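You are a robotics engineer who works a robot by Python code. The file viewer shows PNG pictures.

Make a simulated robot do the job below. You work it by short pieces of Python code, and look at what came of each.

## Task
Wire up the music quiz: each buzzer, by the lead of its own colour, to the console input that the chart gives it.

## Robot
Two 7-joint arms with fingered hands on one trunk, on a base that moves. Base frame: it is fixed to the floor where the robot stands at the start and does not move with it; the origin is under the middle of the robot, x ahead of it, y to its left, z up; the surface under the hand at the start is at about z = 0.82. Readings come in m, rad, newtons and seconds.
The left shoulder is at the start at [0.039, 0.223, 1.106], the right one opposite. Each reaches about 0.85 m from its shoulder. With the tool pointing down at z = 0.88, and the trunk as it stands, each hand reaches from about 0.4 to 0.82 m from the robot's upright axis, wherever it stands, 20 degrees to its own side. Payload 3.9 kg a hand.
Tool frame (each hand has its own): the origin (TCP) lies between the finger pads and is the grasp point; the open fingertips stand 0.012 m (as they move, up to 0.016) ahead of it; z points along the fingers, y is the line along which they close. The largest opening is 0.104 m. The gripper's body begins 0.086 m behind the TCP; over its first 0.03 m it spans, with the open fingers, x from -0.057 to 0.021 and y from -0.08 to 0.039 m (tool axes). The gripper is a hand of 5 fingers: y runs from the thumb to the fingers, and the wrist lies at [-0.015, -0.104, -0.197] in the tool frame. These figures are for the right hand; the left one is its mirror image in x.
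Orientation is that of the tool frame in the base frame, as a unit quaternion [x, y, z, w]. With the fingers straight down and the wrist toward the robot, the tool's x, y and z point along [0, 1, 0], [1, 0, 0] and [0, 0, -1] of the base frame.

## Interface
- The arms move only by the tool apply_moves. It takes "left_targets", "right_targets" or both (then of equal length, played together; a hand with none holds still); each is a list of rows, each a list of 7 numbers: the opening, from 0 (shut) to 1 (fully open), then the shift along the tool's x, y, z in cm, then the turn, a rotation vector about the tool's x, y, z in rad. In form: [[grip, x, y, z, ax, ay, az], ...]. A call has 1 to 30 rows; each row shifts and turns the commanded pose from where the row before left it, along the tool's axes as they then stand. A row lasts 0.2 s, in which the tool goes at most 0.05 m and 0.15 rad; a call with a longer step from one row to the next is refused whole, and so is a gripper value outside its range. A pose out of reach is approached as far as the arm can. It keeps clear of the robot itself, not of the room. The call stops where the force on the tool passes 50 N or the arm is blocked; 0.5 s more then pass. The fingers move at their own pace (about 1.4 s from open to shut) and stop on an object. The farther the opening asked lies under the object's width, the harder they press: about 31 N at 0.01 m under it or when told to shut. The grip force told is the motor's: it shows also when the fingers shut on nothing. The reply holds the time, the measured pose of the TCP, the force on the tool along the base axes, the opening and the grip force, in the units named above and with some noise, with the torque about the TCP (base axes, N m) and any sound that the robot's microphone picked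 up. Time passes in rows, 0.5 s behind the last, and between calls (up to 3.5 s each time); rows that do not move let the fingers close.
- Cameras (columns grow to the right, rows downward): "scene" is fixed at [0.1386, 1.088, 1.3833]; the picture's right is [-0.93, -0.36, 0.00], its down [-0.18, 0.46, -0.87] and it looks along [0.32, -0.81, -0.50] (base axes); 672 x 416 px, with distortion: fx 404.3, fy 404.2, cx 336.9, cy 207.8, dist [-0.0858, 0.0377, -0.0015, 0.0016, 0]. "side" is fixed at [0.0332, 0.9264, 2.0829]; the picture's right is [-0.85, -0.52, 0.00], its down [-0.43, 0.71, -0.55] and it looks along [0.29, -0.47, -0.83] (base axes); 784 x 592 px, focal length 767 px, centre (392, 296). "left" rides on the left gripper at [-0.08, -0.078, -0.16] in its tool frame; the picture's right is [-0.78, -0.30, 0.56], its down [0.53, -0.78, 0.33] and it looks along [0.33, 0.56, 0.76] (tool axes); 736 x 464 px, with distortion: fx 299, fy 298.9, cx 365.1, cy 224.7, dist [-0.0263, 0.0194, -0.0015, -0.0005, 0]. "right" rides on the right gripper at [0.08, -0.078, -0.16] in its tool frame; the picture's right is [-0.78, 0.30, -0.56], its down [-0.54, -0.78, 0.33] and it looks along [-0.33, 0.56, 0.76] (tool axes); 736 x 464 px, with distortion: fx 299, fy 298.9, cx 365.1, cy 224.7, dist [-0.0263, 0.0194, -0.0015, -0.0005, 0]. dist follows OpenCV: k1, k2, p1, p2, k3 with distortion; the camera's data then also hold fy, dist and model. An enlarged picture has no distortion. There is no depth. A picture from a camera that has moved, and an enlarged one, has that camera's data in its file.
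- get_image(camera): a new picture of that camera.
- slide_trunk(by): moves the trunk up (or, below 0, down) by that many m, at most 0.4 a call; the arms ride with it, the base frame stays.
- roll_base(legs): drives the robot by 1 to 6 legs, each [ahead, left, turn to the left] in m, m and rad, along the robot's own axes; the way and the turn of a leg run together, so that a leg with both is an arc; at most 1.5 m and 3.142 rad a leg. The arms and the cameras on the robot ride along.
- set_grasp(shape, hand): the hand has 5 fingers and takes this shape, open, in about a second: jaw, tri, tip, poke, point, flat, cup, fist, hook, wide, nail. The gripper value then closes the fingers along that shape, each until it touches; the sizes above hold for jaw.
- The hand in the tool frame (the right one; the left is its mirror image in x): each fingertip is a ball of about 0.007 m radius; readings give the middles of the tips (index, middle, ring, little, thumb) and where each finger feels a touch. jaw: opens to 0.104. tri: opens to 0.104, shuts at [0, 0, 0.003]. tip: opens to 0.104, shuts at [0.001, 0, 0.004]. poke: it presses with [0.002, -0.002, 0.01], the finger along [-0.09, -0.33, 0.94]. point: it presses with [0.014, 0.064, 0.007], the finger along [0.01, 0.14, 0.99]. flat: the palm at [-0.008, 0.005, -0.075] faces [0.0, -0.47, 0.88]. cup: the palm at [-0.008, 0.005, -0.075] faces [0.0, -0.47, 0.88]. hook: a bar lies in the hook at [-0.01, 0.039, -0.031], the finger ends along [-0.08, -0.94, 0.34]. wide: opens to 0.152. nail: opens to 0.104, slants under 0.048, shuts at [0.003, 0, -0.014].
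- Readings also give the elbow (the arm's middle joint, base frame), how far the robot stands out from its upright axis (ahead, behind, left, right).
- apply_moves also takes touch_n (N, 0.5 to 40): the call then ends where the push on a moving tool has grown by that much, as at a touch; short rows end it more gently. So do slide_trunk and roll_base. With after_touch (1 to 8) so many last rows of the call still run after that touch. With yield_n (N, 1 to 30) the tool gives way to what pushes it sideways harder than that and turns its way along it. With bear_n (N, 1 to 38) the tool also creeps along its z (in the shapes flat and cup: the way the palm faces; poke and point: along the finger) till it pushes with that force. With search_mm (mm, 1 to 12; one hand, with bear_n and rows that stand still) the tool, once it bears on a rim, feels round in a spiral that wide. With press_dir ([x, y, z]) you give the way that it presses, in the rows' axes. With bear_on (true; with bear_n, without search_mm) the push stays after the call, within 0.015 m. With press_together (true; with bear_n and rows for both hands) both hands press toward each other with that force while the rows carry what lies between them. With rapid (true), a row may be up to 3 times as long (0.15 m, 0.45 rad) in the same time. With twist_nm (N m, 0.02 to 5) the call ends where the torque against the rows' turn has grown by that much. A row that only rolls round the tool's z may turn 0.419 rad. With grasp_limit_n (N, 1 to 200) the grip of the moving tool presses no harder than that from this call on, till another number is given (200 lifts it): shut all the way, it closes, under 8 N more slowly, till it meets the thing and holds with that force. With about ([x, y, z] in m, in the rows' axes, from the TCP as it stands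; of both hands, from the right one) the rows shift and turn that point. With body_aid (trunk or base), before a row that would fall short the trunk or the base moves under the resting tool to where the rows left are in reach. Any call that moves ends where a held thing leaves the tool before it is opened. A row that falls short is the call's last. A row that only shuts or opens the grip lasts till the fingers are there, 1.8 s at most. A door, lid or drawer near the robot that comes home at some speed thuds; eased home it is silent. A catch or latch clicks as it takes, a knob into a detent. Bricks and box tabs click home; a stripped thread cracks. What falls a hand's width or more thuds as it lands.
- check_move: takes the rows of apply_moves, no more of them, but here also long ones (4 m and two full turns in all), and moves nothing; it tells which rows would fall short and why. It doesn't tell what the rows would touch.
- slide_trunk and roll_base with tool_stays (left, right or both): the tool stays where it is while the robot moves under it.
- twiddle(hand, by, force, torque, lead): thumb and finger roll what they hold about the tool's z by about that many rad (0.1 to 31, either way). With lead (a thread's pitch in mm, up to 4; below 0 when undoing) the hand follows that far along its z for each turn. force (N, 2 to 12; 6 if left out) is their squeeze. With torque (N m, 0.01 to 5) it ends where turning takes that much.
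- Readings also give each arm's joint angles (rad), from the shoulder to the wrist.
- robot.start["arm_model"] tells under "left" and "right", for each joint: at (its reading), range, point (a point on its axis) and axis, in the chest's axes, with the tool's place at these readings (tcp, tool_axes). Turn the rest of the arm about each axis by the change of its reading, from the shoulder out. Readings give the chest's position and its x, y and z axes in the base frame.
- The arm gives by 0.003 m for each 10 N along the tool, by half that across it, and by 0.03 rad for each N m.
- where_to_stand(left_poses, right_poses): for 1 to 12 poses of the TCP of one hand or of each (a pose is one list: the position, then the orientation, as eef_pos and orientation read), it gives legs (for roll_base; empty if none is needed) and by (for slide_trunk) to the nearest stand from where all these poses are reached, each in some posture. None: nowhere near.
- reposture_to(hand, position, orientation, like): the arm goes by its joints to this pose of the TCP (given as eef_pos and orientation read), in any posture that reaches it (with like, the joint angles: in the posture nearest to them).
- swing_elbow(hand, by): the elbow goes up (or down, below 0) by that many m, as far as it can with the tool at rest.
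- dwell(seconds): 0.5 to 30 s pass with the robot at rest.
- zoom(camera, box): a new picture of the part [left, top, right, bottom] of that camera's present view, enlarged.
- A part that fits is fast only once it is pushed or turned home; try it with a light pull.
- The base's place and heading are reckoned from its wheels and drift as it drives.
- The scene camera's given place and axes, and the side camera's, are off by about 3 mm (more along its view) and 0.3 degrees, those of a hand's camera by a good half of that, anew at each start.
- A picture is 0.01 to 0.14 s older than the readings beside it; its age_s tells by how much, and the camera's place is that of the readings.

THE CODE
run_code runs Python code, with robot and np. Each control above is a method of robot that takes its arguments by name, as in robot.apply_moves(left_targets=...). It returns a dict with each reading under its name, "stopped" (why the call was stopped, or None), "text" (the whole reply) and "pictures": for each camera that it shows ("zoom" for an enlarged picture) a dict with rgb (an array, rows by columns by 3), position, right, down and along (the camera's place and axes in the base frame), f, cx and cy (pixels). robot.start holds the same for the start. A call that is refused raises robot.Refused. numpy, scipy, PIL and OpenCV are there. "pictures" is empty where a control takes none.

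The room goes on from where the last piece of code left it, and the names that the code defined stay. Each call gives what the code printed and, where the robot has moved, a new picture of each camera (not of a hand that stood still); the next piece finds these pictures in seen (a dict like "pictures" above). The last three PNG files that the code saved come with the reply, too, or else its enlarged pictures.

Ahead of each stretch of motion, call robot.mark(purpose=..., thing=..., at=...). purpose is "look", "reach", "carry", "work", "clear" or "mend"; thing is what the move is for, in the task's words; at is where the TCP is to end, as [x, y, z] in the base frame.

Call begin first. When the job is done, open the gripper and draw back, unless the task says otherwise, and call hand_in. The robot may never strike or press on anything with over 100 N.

Request:
begin()

```text
The code runs in /workdir/runs/start0.
time: 0.0
left_eef_pos: [0.4948, 0.3564, 1.1543]
left_orientation: [0.707, 0.707, -0.001, 0.0]
left_wrist_force: [0.0, 0.1, -0.4]
left_ft_torque: [0.02, 0.03, 0.02]
left_gripper_width: 0.1037
left_grasp_force: 0.0
left_shape: jaw
left_fingertips: [[-0.0058, 0.0576, 0.0033], [0.0114, 0.0596, 0.0038], [0.0271, 0.0597, -0.0002], [0.0431, 0.0567, -0.0194], [0.0, -0.0593, 0.0026]]
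left_joint angles: [1.752, 1.025, -0.829, 1.67, 1.306, -1.834, 0.504]
left_elbow: [0.219, 0.4942, 1.1341]
right_eef_pos: [0.4983, -0.0263, 1.1852]
right_orientation: [0.708, 0.707, -0.001, -0.001]
right_wrist_force: [0.2, 0.5, 0.2]
right_ft_torque: [0.04, -0.02, 0.02]
right_gripper_width: 0.1036
right_grasp_force: 0.0
right_shape: jaw
right_fingertips: [[0.0058, 0.0579, 0.0035], [-0.0113, 0.0591, 0.004], [-0.0279, 0.0585, 0.0], [-0.0422, 0.0568, -0.0189], [0.0004, -0.0584, 0.0021]]
right_joint angles: [2.178, 0.328, -1.347, 1.524, -1.712, 1.74, -1.974]
right_elbow: [0.3142, -0.3108, 1.2614]
trunk travel left (down, up): [-0.225, 0.166]
robot x, y, heading: [-0.0027, -0.0036, -0.0]
stands out: [0.575, 0.404, 0.573, 0.378]
chest position: [0.0009, 0.0025, 1.1099]
chest axes: [[0.9948, -0.0001, -0.1017], [0.0, 1.0, -0.0015], [0.1017, 0.0015, 0.9948]]
at 0 s; pictures: scene, right, left, side
```

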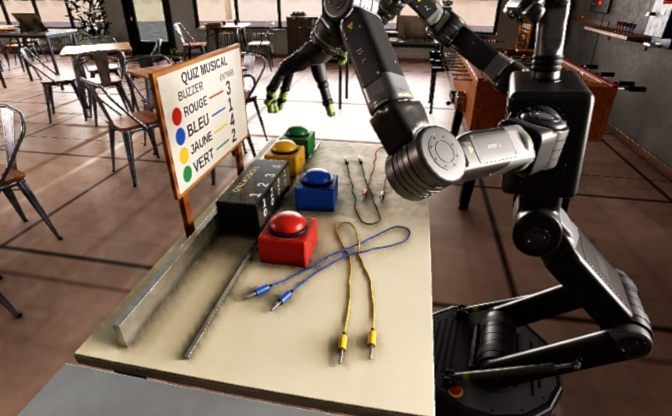

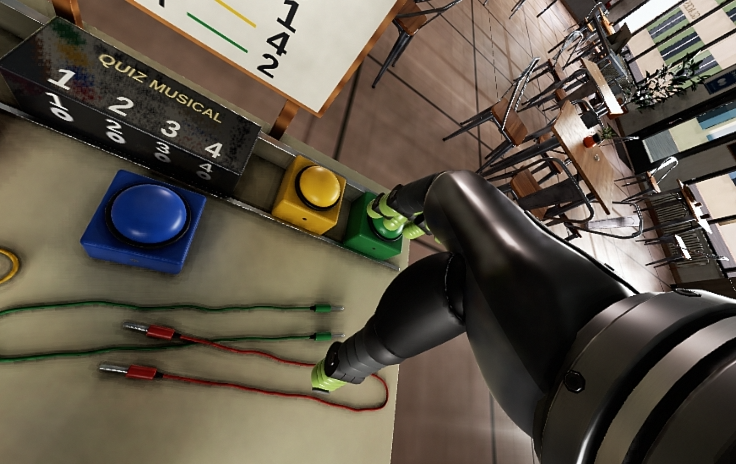

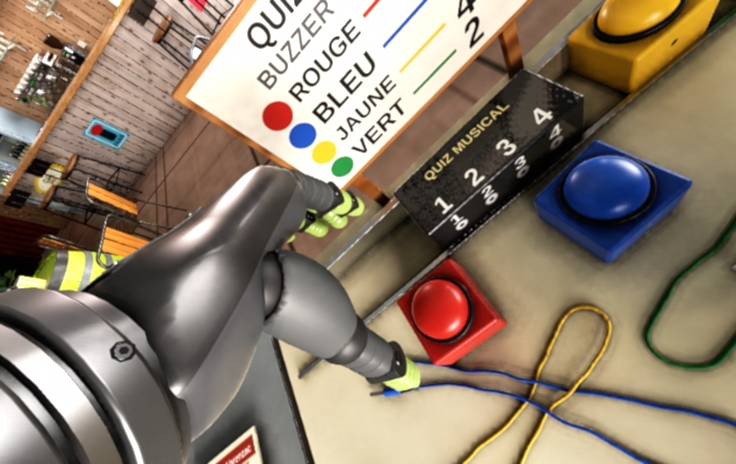

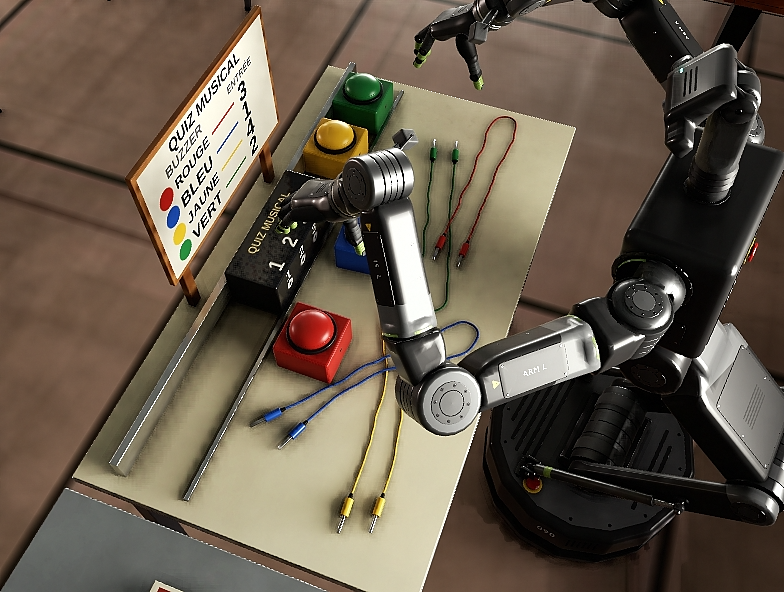

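```python
import numpy as np, cv2
from PIL import Image
print(robot.start.keys())
for k,v in robot.start['pictures'].items():
    print(k,{a:(b if a!='rgb' else b.shape) for a,b in v.items()})
print(robot.start['arm_model'])
def save(p,name):
    Image.fromarray(p['rgb']).save(name)
z=robot.zoom(camera='scene',box=[140,30,340,230]);
z=robot.zoom(camera='right',box=[0,20,280,280]);
z=robot.zoom(camera='right',box=[240,120,440,290]);
print(z['text'])
```

```text
dict_keys(['stopped', 'text', 'time', 'left_eef_pos', 'left_orientation', 'left_wrist_force', 'left_ft_torque', 'left_gripper_width', 'left_grasp_force', 'left_shape', 'left_fingertips', 'left_joint angles', 'left_elbow', 'right_eef_pos', 'right_orientation', 'right_wrist_force', 'right_ft_torque', 'right_gripper_width', 'right_grasp_force', 'right_shape', 'right_fingertips', 'right_joint angles', 'right_elbow', 'trunk travel left (down, up)', 'robot x, y, heading', 'stands out', 'chest position', 'chest axes', 'pictures', 'arm_model'])
scene {'position': array([0.1386, 1.088 , 1.3833]), 'right': array([-0.9311, -0.3647,  0.    ]), 'down': array([-0.1818,  0.4643, -0.8668]), 'along': array([ 0.3161, -0.8071, -0.4986]), 'f': 404.3, 'cx': 336.9, 'cy': 207.8, 'fy': 404.2, 'dist': array([-0.0858,  0.0377, -0.0015,  0.0016,  0.    ]), 'model': 'radial', 'age_s': 0.03, 'rgb': (416, 672, 3)}
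right {'position': array([0.4225, 0.0549, 1.3441]), 'right': array([ 0.2974, -0.7752,  0.5573]), 'down': array([-0.7768, -0.5359, -0.3309]), 'along': array([ 0.5551, -0.3344, -0.7616]), 'f': 299.0, 'cx': 365.1, 'cy': 224.7, 'fy': 298.9, 'dist': array([-0.0263,  0.0194, -0.0015, -0.0005,  0.    ]), 'model': 'radial', 'age_s': 0.046, 'rgb': (464, 736, 3)}
left {'position': array([0.4183, 0.2746, 1.3136]), 'right': array([-0.2978, -0.7763, -0.5556]), 'down': array([-0.777 ,  0.5352, -0.3313]), 'along': array([ 0.5545,  0.3331, -0.7626]), 'f': 299.0, 'cx': 365.1, 'cy': 224.7, 'fy': 298.9, 'dist': array([-0.0263,  0.0194, -0.0015, -0.0005,  0.    ]), 'model': 'radial', 'age_s': 0.045, 'rgb': (464, 736, 3)}
side {'position': array([0.0332, 0.9264, 2.0829]), 'right': array([-0.8537, -0.5207,  0.    ]), 'down': array([-0.4343,  0.7121, -0.5516]), 'along': array([ 0.2872, -0.4709, -0.8341]), 'f': 766.6, 'cx': 392.0, 'cy': 296.0, 'age_s': 0.045, 'rgb': (592, 784, 3)}
{'left': {'at': [1.75214, 1.02381, -0.82833, 1.67063, 1.30533, -1.83452, 0.50457], 'range': [[-1.15192, 2.96706], [-0.40143, 2.56563], [-2.56563, 2.56563], [0.03491, 2.51327], [-2.86234, 2.86234], [-2.00713, 2.00713], [-3.00197, 3.00197]], 'point': [[0.0381, 0.1519, 0.0007], [0.0381, 0.2214, 0.0008], [0.0884, 0.3054, 0.0102], [0.2155, 0.4935, 0.0478], [0.2695, 0.4645, 0.1253], [0.3605, 0.3684, 0.2827], [0.3979, 0.3685, 0.2424]], 'axis': [[0.0001, -1.0, -0.0015], [-0.1819, -0.0015, 0.9833], [-0.5113, -0.854, -0.0958], [0.7019, -0.3507, -0.62], [-0.4425, 0.4674, -0.7653], [-0.3544, -0.8751, -0.3295], [-0.68, -0.0007, 0.7332]], 'slides': [False, False, False, False, False, False, False], 'tcp': [0.4845, 0.3536, 0.0971], 'tool_axes': [[-0.0001, 1.0, 0.0009], [0.9948, 0.0, 0.1018], [0.1018, 0.0009, -0.9948]]}, 'right': {'at':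 [2.17747, 0.32795, -1.34705, 1.5228, -1.71269, 1.74044, -1.97344], 'range': [[-1.15192, 2.96706], [-0.40143, 2.56563], [-2.56563, 2.56563], [0.03491, 2.51327], [-2.86234, 2.86234], [-2.00713, 2.00713], [-3.00197, 3.00197]], 'point': [[0.0382, -0.1552, 0.0003], [0.0382, -0.2247, 0.0002], [0.1145, -0.2564, 0.0533], [0.2953, -0.3119, 0.1845], [0.327, -0.2316, 0.2325], [0.3615, -0.0453, 0.3124], [0.3989, -0.0452, 0.272]], 'axis': [[0.0001, -1.0, -0.0015], [0.5714, 0.0013, -0.8206], [0.777, -0.3227, 0.5405], [-0.6158, -0.2112, 0.7591], [0.1679, 0.9061, 0.3883], [-0.6749, 0.3928, -0.6246], [0.6798, 0.0019, -0.7334]], 'slides': [False, False, False, False, False, False, False], 'tcp': [0.4854, -0.0298, 0.1268], 'tool_axes': [[-0.0005, 1.0, 0.0021], [0.9948, 0.0003, 0.1016], [0.1016, 0.0022, -0.9948]]}}
2.70 times; it has an f, cx and cy of its own
at 0 s; pictures: 002_zoom.png, 003_zoom.png, 004_zoom.png
```

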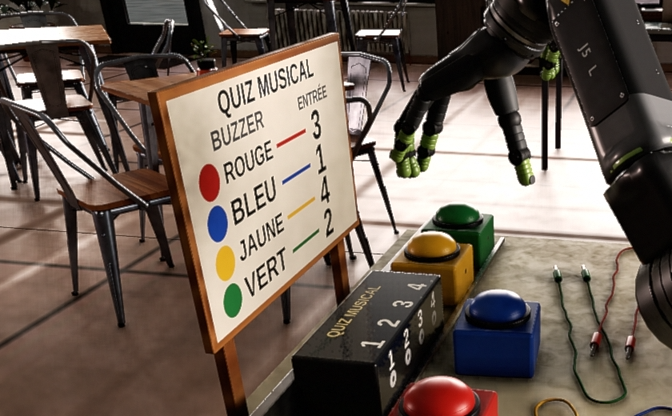

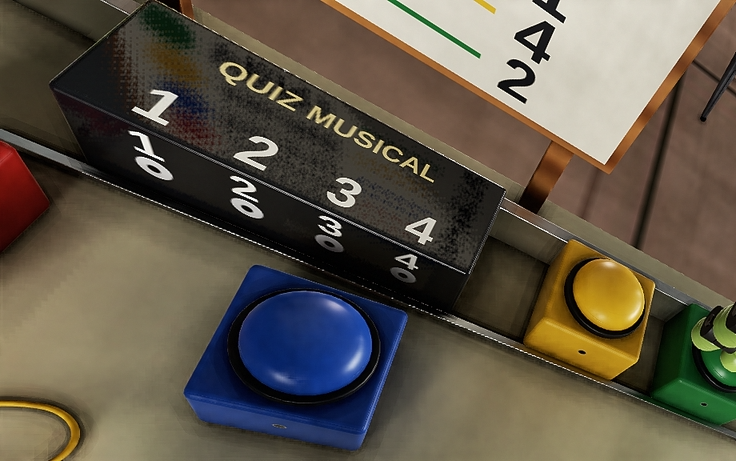

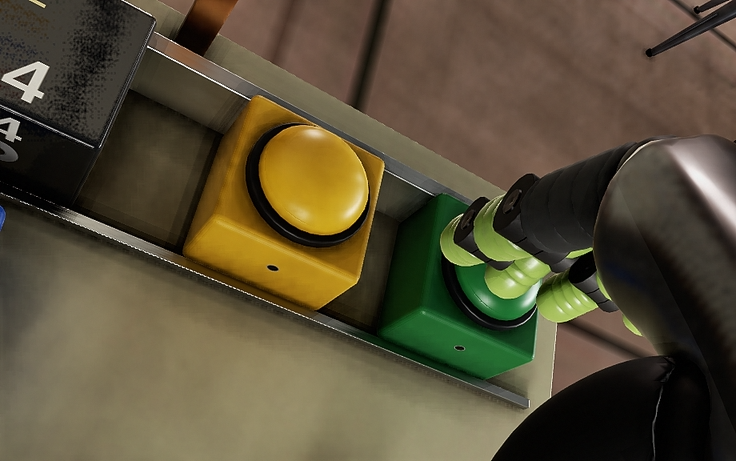

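```python
Z={}
def zoom(cam,box,name=None):
    r=robot.zoom(camera=cam,box=list(map(int,box)))
    p=r['pictures']['zoom']
    if name: Z[name]=p
    return p
p=zoom('side',[220,160,420,400],'s1');print({a:(b if a!='rgb' else b.shape) for a,b in p.items()})
p=zoom('side',[230,380,430,550],'s2')
p=zoom('side',[400,100,560,290],'s3')
```

```text
{'position': array([0.0332, 0.9264, 2.0829]), 'right': array([-0.8537, -0.5207,  0.    ]), 'down': array([-0.4343,  0.7121, -0.5516]), 'along': array([ 0.2872, -0.4709, -0.8341]), 'f': 1891.0, 'cx': 569.6, 'cy': 335.5, 'age_s': 0.045, 'rgb': (592, 784, 3)}
at 0 s; pictures: 005_zoom.png, 006_zoom.png, 007_zoom.png
```

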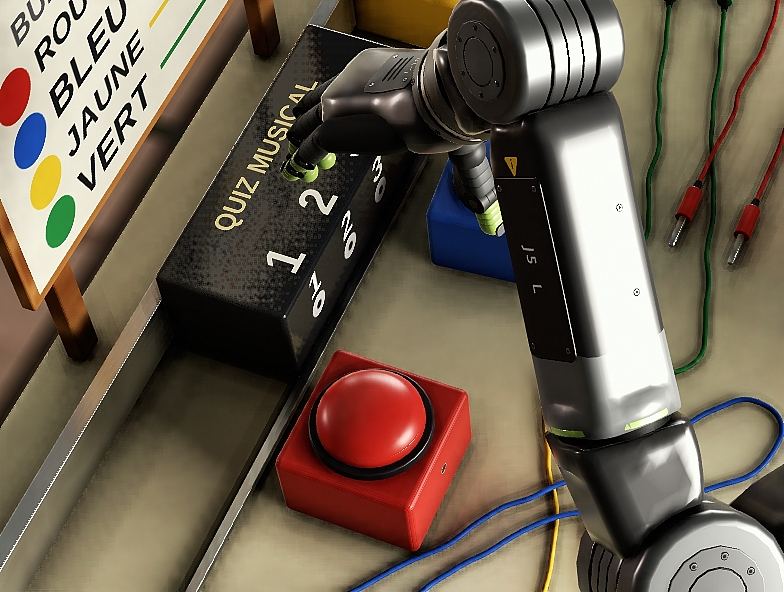

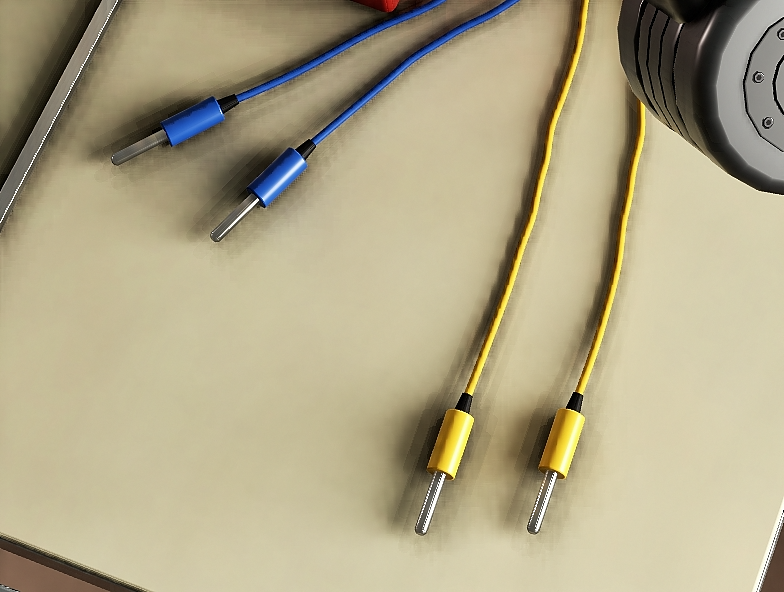

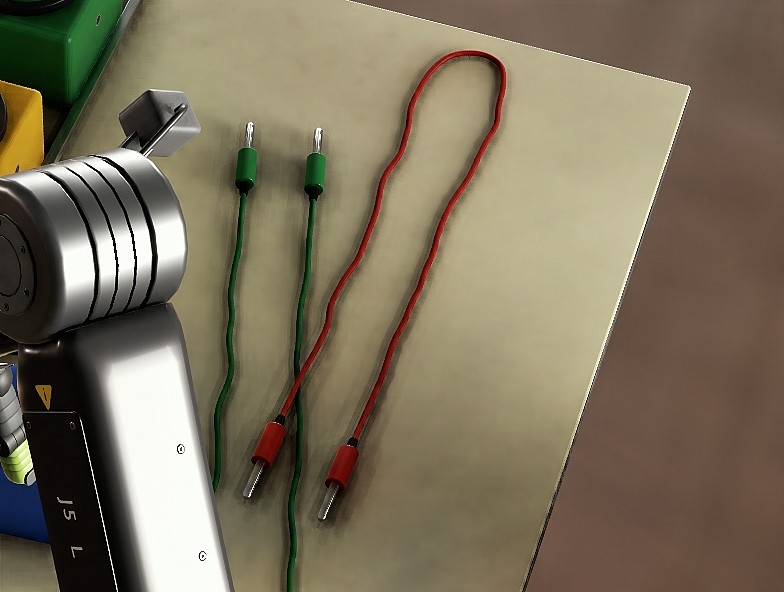

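```python
from scipy.spatial.transform import Rotation as Rot
def Rc(p):
    R=np.stack([p['right'],p['down'],p['along']],1).astype(float)
    u,_,vt=np.linalg.svd(R); return u@vt
def KK(p): return np.array([[p['f'],0,p['cx']],[0,p.get('fy',p['f']),p['cy']],[0,0,1.]])
def ray(p,uv):
    d=p.get('dist',None)
    if d is None: d=np.zeros(5)
    x=cv2.undistortPoints(np.array([[uv]],float),KK(p),np.array(d,float))[0,0]
    v=Rc(p)@np.array([x[0],x[1],1.]); return np.array(p['position'],float),v/np.linalg.norm(v)
def onz(p,uv,z):
    o,v=ray(p,uv); return o+v*(z-o[2])/v[2]
def onplane(p,uv,p0,n):
    o,v=ray(p,uv); return o+v*((np.array(p0)-o)@n)/(v@n)
def proj(p,X):
    X=np.atleast_2d(np.array(X,float))
    d=p.get('dist',None)
    if d is None: d=np.zeros(5)
    Xc=(X-p['position'])@Rc(p)
    uv,_=cv2.projectPoints(Xc,np.zeros(3),np.zeros(3),KK(p),np.array(d,float))
    return uv[:,0].squeeze()
def tri(*obs):
    A=np.zeros((3,3));b=np.zeros(3);rs=[]
    for p,uv in obs:
        o,v=ray(p,uv);M=np.eye(3)-np.outer(v,v);A+=M;b+=M@o;rs.append((o,M))
    X=np.linalg.solve(A,b)
    return X,[round(float(np.linalg.norm(M@(X-o)))*1000,1) for o,M in rs]
np.set_printoptions(precision=4,suppress=True,linewidth=150)
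S0=robot.start['pictures']
p=zoom('right',[40,70,230,200],'r1')
p=zoom('left',[420,110,600,250],'l1')
p=zoom('scene',[240,150,320,230],'c1')
```

```text
at 0 s; pictures: 008_zoom.png, 009_zoom.png, 010_zoom.png
```

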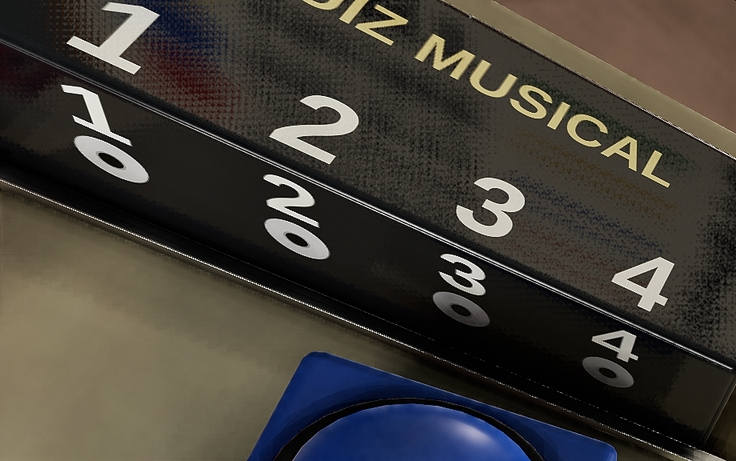

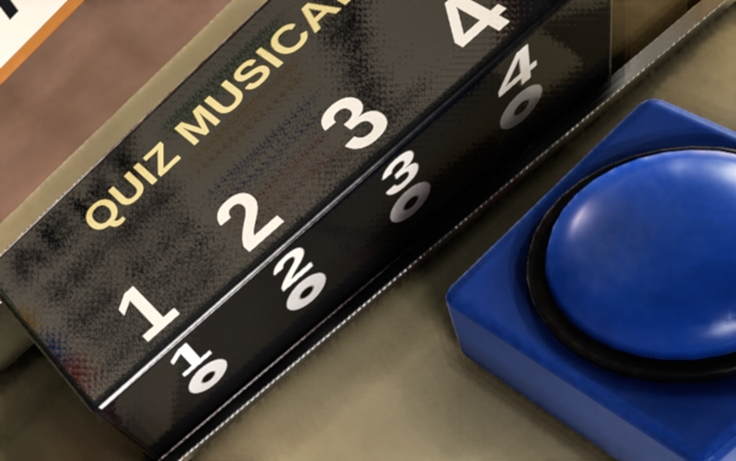

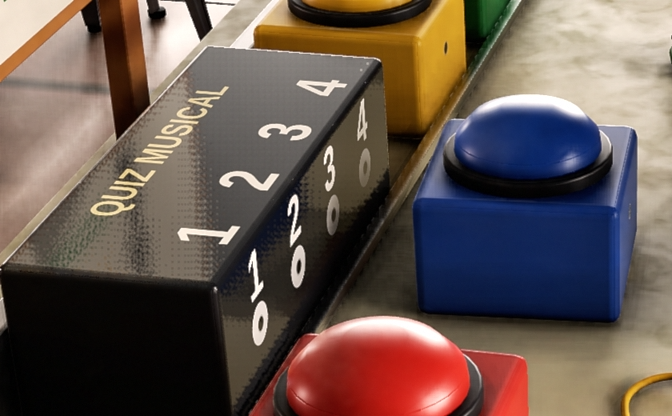

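```python
r1=[(111,160),(297,239),(461,309),(608,372.5)]
l1=[(207.5,376),(306,292),(410,202),(521,107)]
c1=[(260,323),(298.5,266),(333,214.5),(364.5,168)]
s1=[(318.5,302),(350,245),(380,191)]
for i in range(4):
    print(i+1,tri((Z['r1'],r1[i]),(Z['l1'],l1[i])),tri((Z['r1'],r1[i]),(Z['l1'],l1[i]),(Z['c1'],c1[i])))
    if i<3: print('   ',tri((Z['r1'],r1[i]),(Z['l1'],l1[i]),(Z['c1'],c1[i]),(Z['s1'],s1[i])))
p=zoom('right',[70,160,220,280],'r2')
p=zoom('left',[520,130,710,270],'l2')
p=zoom('left',[385,245,525,375],'l3')
```

```text
1 (array([0.6364, 0.3132, 0.8649]), [0.0, 0.0]) (array([0.6411, 0.3167, 0.8534]), [2.4, 2.7, 1.5])
    (array([0.6402, 0.3148, 0.8557]), [3.0, 1.0, 4.3, 4.8])
2 (array([0.6474, 0.2546, 0.8653]), [0.3, 0.3]) (array([0.6527, 0.257 , 0.8531]), [2.6, 2.9, 1.7])
    (array([0.6518, 0.2555, 0.8551]), [3.2, 1.4, 4.0, 4.3])
3 (array([0.6581, 0.1961, 0.8665]), [0.3, 0.3]) (array([0.6645, 0.1972, 0.8526]), [2.9, 3.5, 2.0])
    (array([0.6635, 0.1962, 0.8542]), [3.5, 2.3, 3.7, 3.5])
4 (array([0.669 , 0.1375, 0.8666]), [0.4, 0.4]) (array([0.6764, 0.1371, 0.8515]), [3.1, 4.0, 2.1])
at 0 s; pictures: 011_zoom.png, 012_zoom.png, 013_zoom.png
```

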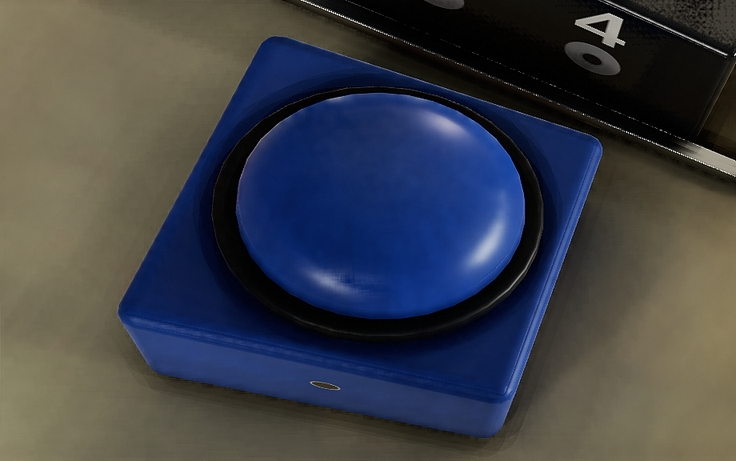

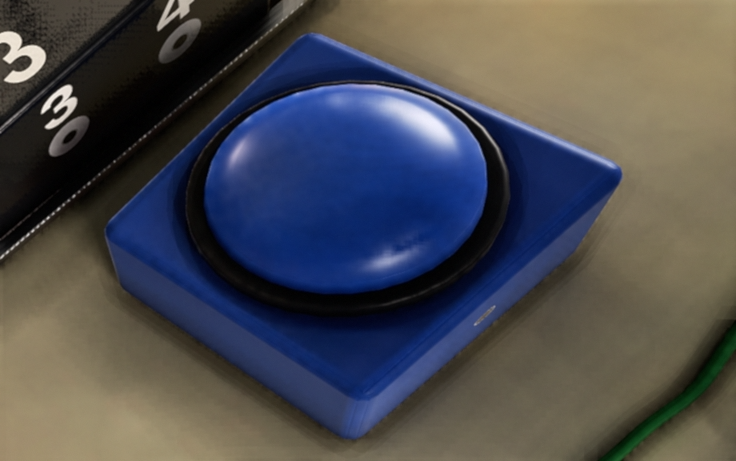

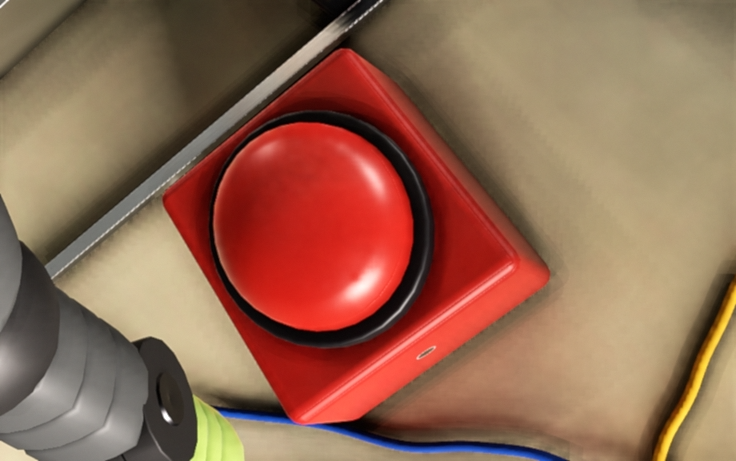

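```python
p=zoom('scene',[230,270,400,375],'c2')
p=zoom('scene',[330,140,410,230],'c3')
p=zoom('right',[90,280,400,430],'r3')
```

```text
at 0 s; pictures: 014_zoom.png, 015_zoom.png, 016_zoom.png
```

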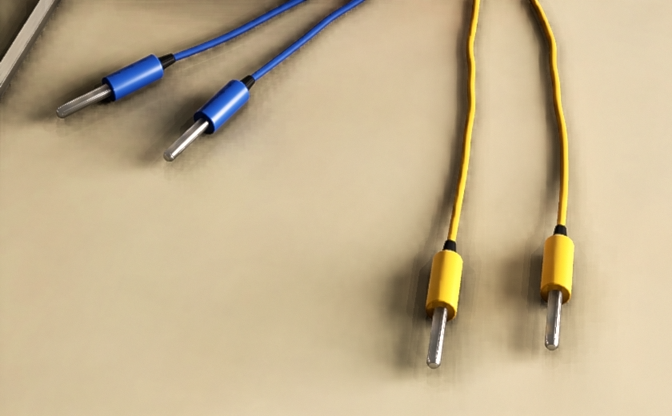

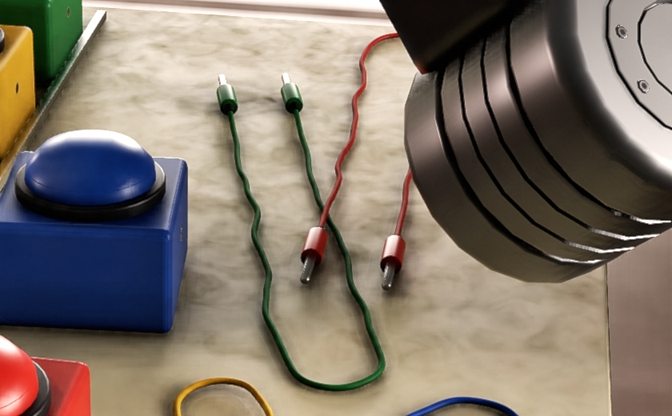

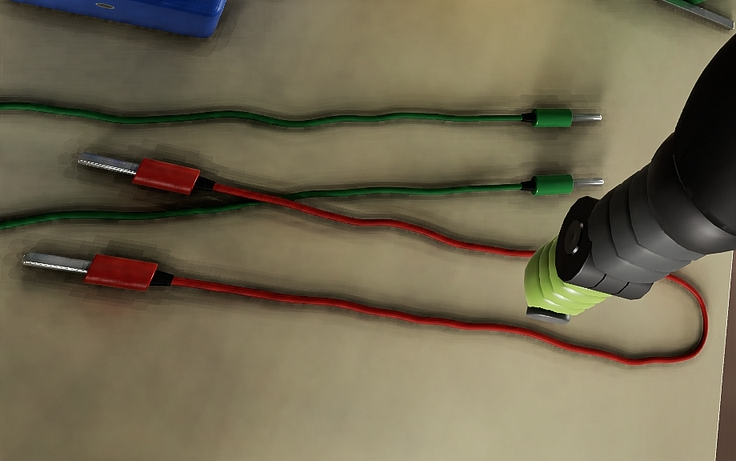

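```python
p=zoom('side',[290,55,420,190],'s4')
p=zoom('scene',[250,115,345,185],'c4')
p=zoom('scene',[240,195,340,275],'c5')
```

```text
at 0 s; pictures: 017_zoom.png, 018_zoom.png, 019_zoom.png
```

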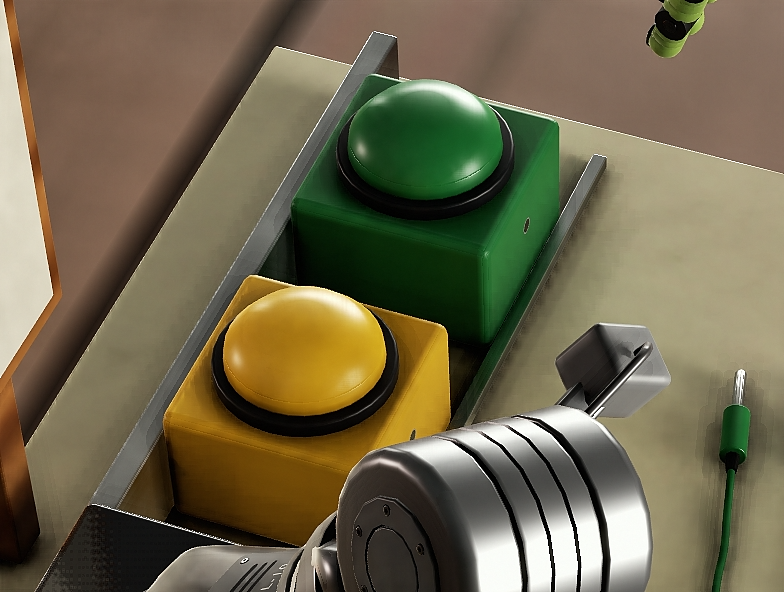

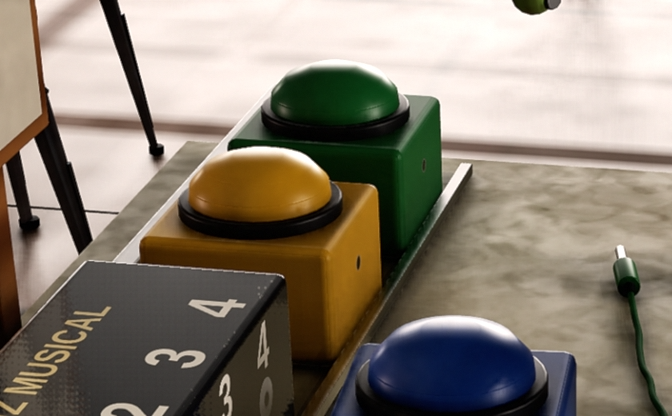

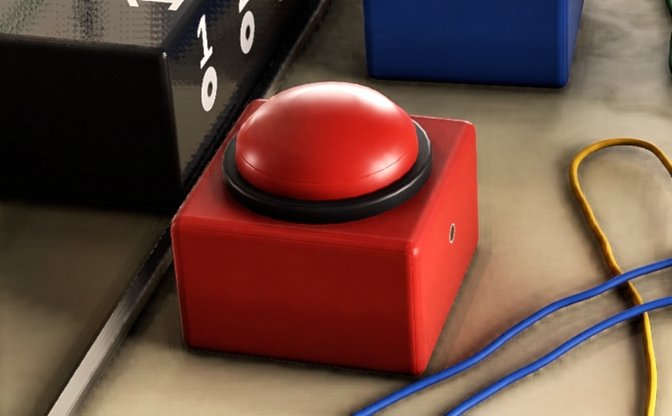

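```python
p=zoom('right',[240,120,440,290],'r4')
from scipy.optimize import least_squares
obs={
'j1':[('r1',r1[0]),('l1',l1[0]),('c1',c1[0]),('s1',s1[0])],
'j2':[('r1',r1[1]),('l1',l1[1]),('c1',c1[1]),('s1',s1[1])],
'j3':[('r1',r1[2]),('l1',l1[2]),('c1',c1[2]),('s1',s1[2])],
'j4':[('r1',r1[3]),('l1',l1[3]),('c1',c1[3])],
'bB':[('r2',(325,385.5)),('l2',(484.5,316)),('c1',(629,211))],
'bR':[('l3',(426,353)),('c5',(452,234)),('s1',(444,468))],
'bY':[('r4',(273,268)),('c4',(359,263)),('s4',(413,436))],
'bG':[('r4',(459.5,348)),('c4',(424,165)),('s4',(527,226))],
'B1t':[('s2',(113,161)),('c2',(58,114))],
'B2t':[('s2',(213,239)),('c2',(166,158))],
'Y1t':[('s2',(421,533)),('c2',(433,365))],
'Y2t':[('s2',(533,532)),('c2',(551,347))],
'B1c':[('s2',(237,99)),('c2',(174,57))],
'B2c':[('s2',(313,143)),('c2',(253,78))],
'Y1c':[('s2',(467,394)),('c2',(451,241))],
'Y2c':[('s2',(578,393)),('c2',(561,226))],
'R1t':[('s3',(247,497)),('c3',(304,281)),('r3',(79,158))],
'R2t':[('s3',(322,519)),('c3',(386,288)),('r3',(24,259))],
'R1c':[('s3',(283,416)),('r3',(214,186))],
'R2c':[('s3',(355,438)),('r3',(173,281))],
'G1t':[('s3',(250,123)),('c3',(221,75)),('r3',(602,117)),('s4',(740,370))],
'G2t':[('s3',(318,128)),('c3',(285,74)),('r3',(604,181))],
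'G1c':[('s3',(244,193)),('r3',(522,118))],
'G2c':[('s3',(313,199)),('r3',(521,186))],
'railF':[('s4',(606,157)),('c4',(472,165)),('r4',(529,407))],
}
camof={'r':'right','l':'left','c':'scene','s':'side'}
cams=['scene','side','left','right']
def corr(p,d):
    q=dict(p); R=Rot.from_rotvec(d[3:]).as_matrix()
    q['position']=np.array(p['position'])+d[:3]
    for k in('right','down','along'): q[k]=R@np.array(p[k])
    return q
names=list(obs)
X0=np.array([tri(*[(Z[z],uv) for z,uv in obs[n]])[0] for n in names])
def res(x):
    D={c:x[6*i:6*i+6] for i,c in enumerate(cams)}
    X=x[24:].reshape(-1,3); r=[]
    P={z:corr(Z[z],D[camof[z[0]]]) for z in Z}
    for n,Xn in zip(names,X):
        s=1.0 if n[0] in 'jb' else 2.0
        for z,uv in obs[n]: r+=list((proj(P[z],Xn)-uv)/s)
    for c in cams:
        k=1 if c in('scene','side') else 0.6
        r+=list(D[c][:3]/(0.003*k))+list(D[c][3:]/(0.0052*k))
    return np.array(r)
sol=least_squares(res,np.r_[np.zeros(24),X0.ravel()],x_scale=0.001)
D={c:sol.x[6*i:6*i+6] for i,c in enumerate(cams)}
for c in cams: print(c,D[c][:3]*1000,np.degrees(D[c][3:]))
PT=dict(zip(names,sol.x[24:].reshape(-1,3)))
for n in names: print(n,PT[n],[np.round(proj(corr(Z[z],D[camof[z[0]]]),PT[n])-uv,1) for z,uv in obs[n]])
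```

```text
scene [ 1.5343 -1.3941  0.7386] [-0.3218 -0.0645 -0.1355]
side [-0.7305  0.9087  0.1713] [ 0.1126 -0.0636 -0.0403]
left [ 0.4589  0.8713 -1.1789] [0.0669 0.0196 0.1872]
right [-0.7482 -0.6966  0.8513] [ 0.0301  0.0424 -0.0498]
j1 [0.6381 0.3155 0.8605] [array([ 0.2, -0.5]), array([ 0.3, -0. ]), array([ 0.2, -0.1]), array([0.2, 0.8])]
j2 [0.6494 0.2565 0.8604] [array([-0.2,  0.1]), array([ 0. , -0.3]), array([-0.1,  0.2]), array([ 0.1, -0.2])]
j3 [0.6609 0.1976 0.8601] [array([-0.1,  0.2]), array([-0.2,  0.4]), array([-0.1,  0.4]), array([ 0.1, -1.7])]
j4 [0.6724 0.1382 0.8597] [array([ 0.2, -0. ]), array([-0.2,  0.2]), array([ 0.2, -0.1])]
bB [0.5114 0.1341 0.86  ] [array([-0.1,  0. ]), array([-0.1, -0.3]), array([0.3, 0.1])]
bR [0.4726 0.3882 0.8599] [array([0.2, 0.1]), array([-0.2, -0.1]), array([-0.1,  0.1])]
bY [ 0.7064 -0.0399  0.8591] [array([0.4, 0.3]), array([-0.3, -0.5]), array([-0. ,  0.6])]
bG [ 0.7368 -0.1973  0.8587] [array([-0.2, -0.2]), array([0.2, 0.2]), array([-0. , -0.3])]
B1t [0.5376 0.5861 0.8256] [array([-0.6, -0.1]), array([0.6, 0.1])]
B2t [0.4695 0.5937 0.8255] [array([-0.5, -0.1]), array([0.5, 0.1])]
Y1t [0.3001 0.6613 0.825 ] [array([-0.2, -0.1]), array([0.2, 0.1])]
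Y2t [0.2553 0.6336 0.825 ] [array([0., 0.]), array([-0., -0.])]
B1c [0.5032 0.5256 0.8267] [array([0.1, 0. ]), array([-0.1, -0. ])]
B2c [0.4556 0.5255 0.8269] [array([0.4, 0.1]), array([-0.5, -0.1])]
Y1c [0.3169 0.5947 0.8275] [array([0.7, 0.3]), array([-0.8, -0.2])]
Y2c [0.2716 0.5664 0.827 ] [array([0.8, 0.4]), array([-0.8, -0.3])]
R1t [0.4412 0.0998 0.8235] [array([-0.8,  0.3]), array([ 0.5, -0.3]), array([0.2, 0.2])]
R2t [0.3905 0.0908 0.8243] [array([-0.7,  0.9]), array([ 0.4, -0.6]), array([0.3, 0.2])]
R1c [0.4531 0.0314 0.827 ] [array([-1.2, -0.2]), array([-0.,  1.])]
R2c [0.4032 0.0222 0.8262] [array([-0.6, -0. ]), array([0.1, 0.5])]
G1t [ 0.6055 -0.1943  0.8251] [array([-0. , -0.3]), array([0.2, 0.3]), array([-0.3, -0.7]), array([ 0.4, -0.1])]
G2t [ 0.5603 -0.2157  0.8249] [array([0.5, 0. ]), array([-0.5, -0. ]), array([-0.1, -0.1])]
G1c [ 0.5738 -0.1301  0.8271] [array([0.3, 0.1]), array([ 0.1, -0.4])]
G2c [ 0.5291 -0.1504  0.8272] [array([0.1, 0. ]), array([ 0. , -0.1])]
railF [ 0.7491 -0.2991  0.822 ] [array([ 0.1, -0. ]), array([-0.4, -0.1]), array([-0.2,  0.4])]
at 0 s; pictures: 020_zoom.png
```

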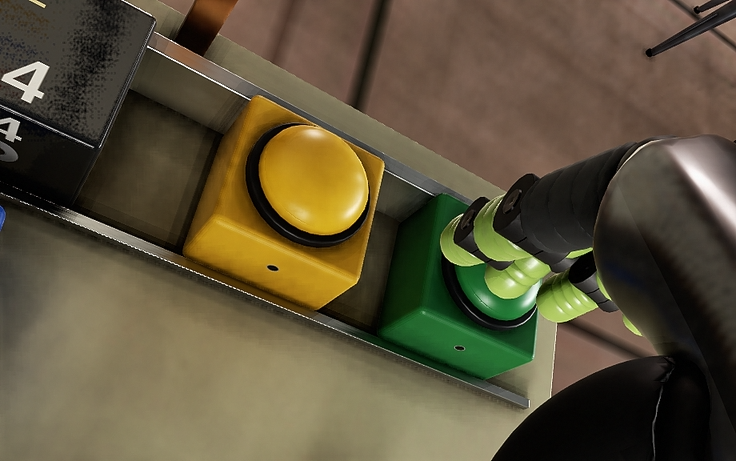

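```python
def C(z): 
    return corr(Z[z],D[camof[z[0]]])
def T(*o): return tri(*[(C(z),uv) for z,uv in o])
print('blue top corners')
print(T(('r2',(117,315)),('l2',(354,398)),('c1',(620,209))))
print(T(('r2',(272,35)),('l2',(104,230)),('c1',(415,199))))
print(T(('r2',(604,142)),('l2',(312,31)),('c1',(447,119))))
print(T(('r2',(511,400)),('l2',(624,170)),('c1',(637,127))))
print('red top corners')
print(T(('l3',(161,198)),('c5',(171,219)),('s1',(276,461))))
print(T(('l3',(298,425)),('c5',(414,248)),('s1',(412,512))))
print(T(('l3',(520,265)),('c5',(476,123)),('s1',(469,393))))
print(T(('l3',(345,46)),('c5',(252,99)),('s1',(338,349))))
print('yellow')
print(T(('r4',(255,95)),('c4',(140,241)),('s4',(163,414))))
print(T(('r4',(385,160)),('s4',(250,275))))
print(T(('r4',(360,281)),('c4',(377,185)),('s4',(448,326))))
print('dome tops')
# ortho maps
def ortho(p,z,x0=0.15,x1=0.9,y0=-0.4,y1=0.85,s=1000):
    xs=np.arange(x1,x0,-1/s); ys=np.arange(y1,y0,-1/s)
    Y,X=np.meshgrid(ys,xs)
    P=np.stack([X.ravel(),Y.ravel(),np.full(X.size,z)],1)
    uv=proj(p,P).astype(np.float32)
    im=cv2.remap(p['rgb'],uv[:,0].reshape(X.shape),uv[:,1].reshape(X.shape),cv2.INTER_LINEAR)
    im=im.copy()
    for x in np.arange(np.ceil(x0*10)/10,x1,0.1):
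        r=int((x1-x)*s); cv2.line(im,(0,r),(im.shape[1],r),(255,255,255),1); cv2.putText(im,'%.1f'%x,(2,r-2),0,0.45,(255,255,0),1)
    for y in np.arange(np.ceil(y0*10)/10,y1,0.1):
        c=int((y1-y)*s); cv2.line(im,(c,0),(c,im.shape[0]),(255,255,255),1); cv2.putText(im,'%.1f'%y,(c+2,12),0,0.45,(255,255,0),1)
    return im
Image.fromarray(ortho(corr(S0['side'],D['side']),0.821)).save('o_side.png')
Image.fromarray(ortho(corr(S0['scene'],D['scene']),0.821)).save('o_scene.png')
```

```text
blue top corners
(array([0.4985, 0.1865, 0.8883]), [1.1, 2.5, 2.2])
(array([0.6007, 0.2144, 0.8882]), [0.8, 1.0, 0.6])
(array([0.6309, 0.1114, 0.8855]), [0.2, 0.8, 1.0])
(array([0.5279, 0.0827, 0.8856]), [0.8, 1.0, 1.0])
red top corners
(array([0.57 , 0.459, 0.888]), [0.8, 0.9, 0.2])
(array([0.4644, 0.4404, 0.8864]), [0.7, 1.6, 1.8])
(array([0.4831, 0.336 , 0.8857]), [0.4, 0.3, 0.6])
(array([0.5894, 0.3546, 0.8858]), [0.3, 0.7, 0.9])
yellow
(array([0.8026, 0.0336, 0.886 ]), [1.5, 0.4, 1.5])
(array([ 0.8231, -0.0706,  0.8856]), [0.8, 0.8])
(array([ 0.7188, -0.0922,  0.8854]), [1.2, 0.2, 1.0])
dome tops
at 0 s; pictures: o_side.png, o_scene.png
```

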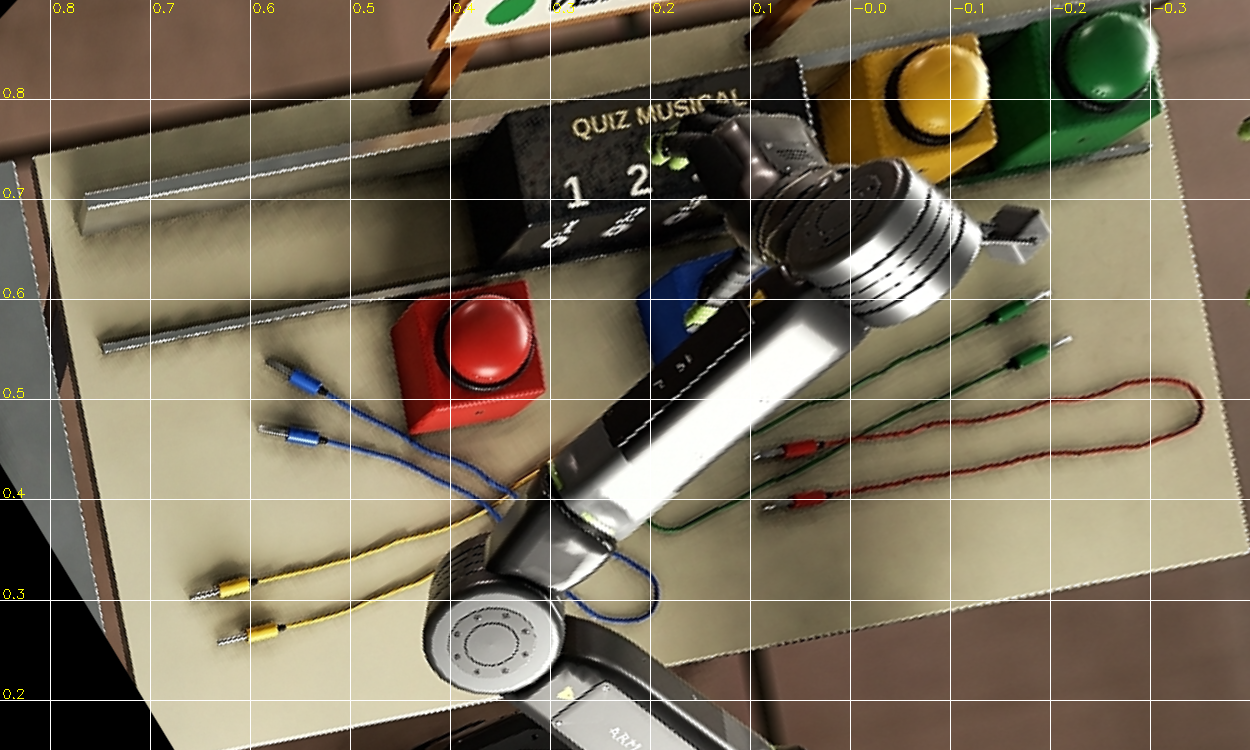

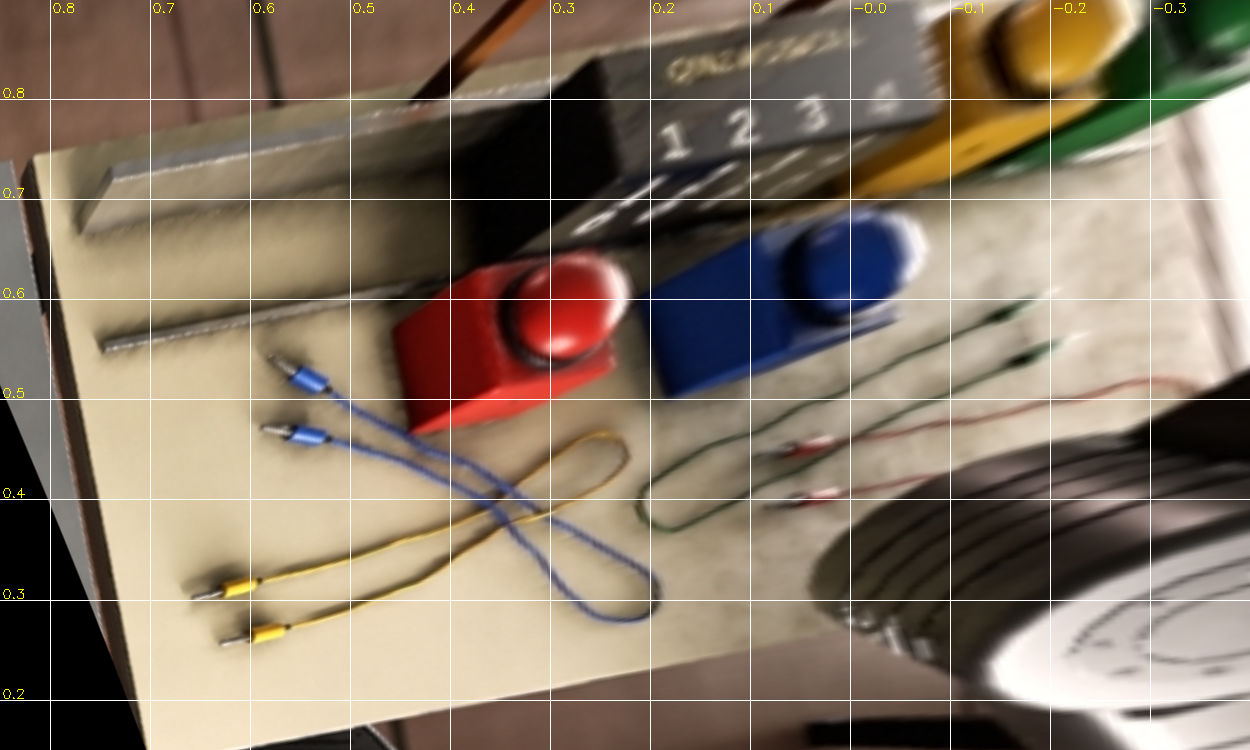

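```python
p=zoom('side',[325,480,400,540],'s5')
p=zoom('scene',[100,300,220,375],'c6')
p=zoom('side',[95,420,225,515],'s6')
```

```text
at 0 s; pictures: 021_zoom.png, 022_zoom.png, 023_zoom.png
```

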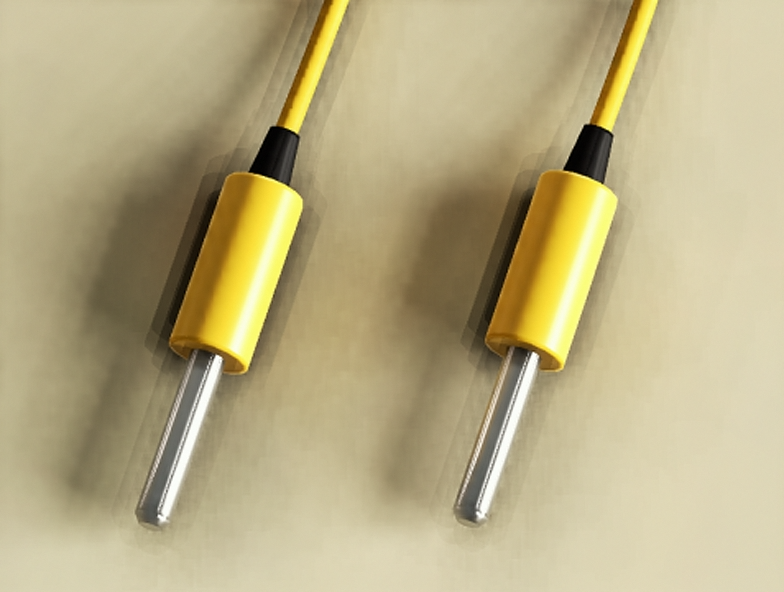

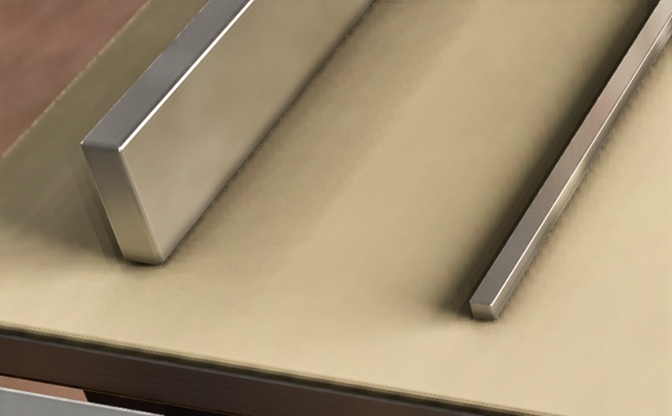

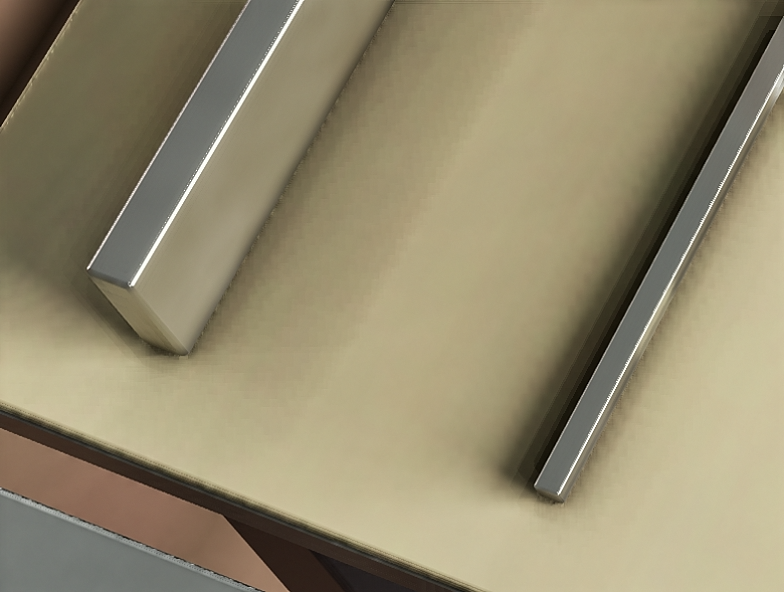

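```python
J=np.array([PT['j%d'%i] for i in (1,2,3,4)])
l_=J[0]-PT['bG']; l_[2]=0; l_/=np.linalg.norm(l_); n_=np.array([l_[1],-l_[0],0]); UP=np.array([0,0,1.])
print('n',n_,np.degrees(np.arctan2(n_[1],n_[0])))
O=J.mean(0)*[1,1,0]
def uw(X): X=np.array(X)-O; return np.array([X@n_,X@l_,X[2]])
def xyz(u,w,z): return O+u*n_+w*l_+z*UP
for k in PT: print(k,uw(PT[k]))
for nm,a,b in [('wall top in',(121,151),(132,288)),('wall top out',(82,144),(88,270)),('wall bot in',(162,264),(188,355)),('lip top in',(470,302),(534,488)),('lip top out',(492,306),(559,497)),('lip bot out',(494,319),(563,502))]:
    X,e=T(('c6',a),('s6',b)); print(nm,uw(X),e)
# plug dims
p=C('s5')
for nm,uv in [('tip',(152,524)),('bf',(208,353)),('bb',(266,187)),('sr',(285,131)),('bl',(169,343)),('br',(248,367)),('pl',(142,495)),('pr',(173,505))]:
    print(nm,onz(p,uv,0.8265))
# console top corners
print('console',uw(T(('c1',(218,285)),('s1',(284,314)),('l1',(100,408)))[0]),uw(T(('c1',(3,266)),('s1',(157,277)))[0]))
```

```text
n [0.982  0.1891 0.    ] 10.899479981738699
j1 [-0.0001  0.0902  0.8605]
j2 [-0.0001  0.0301  0.8604]
j3 [ 0.     -0.0299  0.8601]
j4 [ 0.0001 -0.0904  0.8597]
bB [-0.1587 -0.0639  0.86  ]
bR [-0.1488  0.1929  0.8599]
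bY [-0.0001 -0.2717  0.8591]
bG [-0.0001 -0.432   0.8587]
B1t [-0.0475  0.3749  0.8256]
B2t [-0.113   0.3952  0.8255]
Y1t [-0.2666  0.4937  0.825 ]
Y2t [-0.3157  0.475   0.825 ]
B1c [-0.0927  0.322   0.8267]
B2c [-0.1396  0.3309  0.8269]
Y1c [-0.2626  0.4251  0.8275]
Y2c [-0.3125  0.4059  0.827 ]
R1t [-0.2341 -0.0844  0.8235]
R2t [-0.2856 -0.0836  0.8243]
R1c [-0.2354 -0.1538  0.827 ]
R2c [-0.2861 -0.1534  0.8262]
G1t [-0.1284 -0.4043  0.8251]
G2t [-0.1768 -0.4168  0.8249]
G1c [-0.1474 -0.3352  0.8271]
G2c [-0.1951 -0.3467  0.8272]
railF [-0.0072 -0.5343  0.822 ]
wall top in [0.1105 0.532  0.8734] [0.6, 0.6]
wall top out [0.1245 0.5319 0.8738] [0.7, 0.7]
wall bot in [0.1112 0.5318 0.8202] [0.8, 0.8]
lip top in [-0.0026  0.5329  0.8274] [0.4, 0.4]
lip top out [-0.0101  0.5326  0.8267] [0.4, 0.4]
lip bot out [-0.009   0.5319  0.8194] [0.5, 0.5]
tip [0.2998 0.6619 0.8265]
bf [0.3076 0.6332 0.8265]
bb [0.3147 0.6044 0.8265]
sr [0.3173 0.5946 0.8265]
bl [0.3141 0.6352 0.8265]
br [0.3005 0.6317 0.8265]
pl [0.3039 0.6587 0.8265]
pr [0.2986 0.6574 0.8265]
console [0.001  0.1358 0.907 ] [0.1061 0.1395 0.9087]
at 0 s; pictures: none, as the robot has not moved
```

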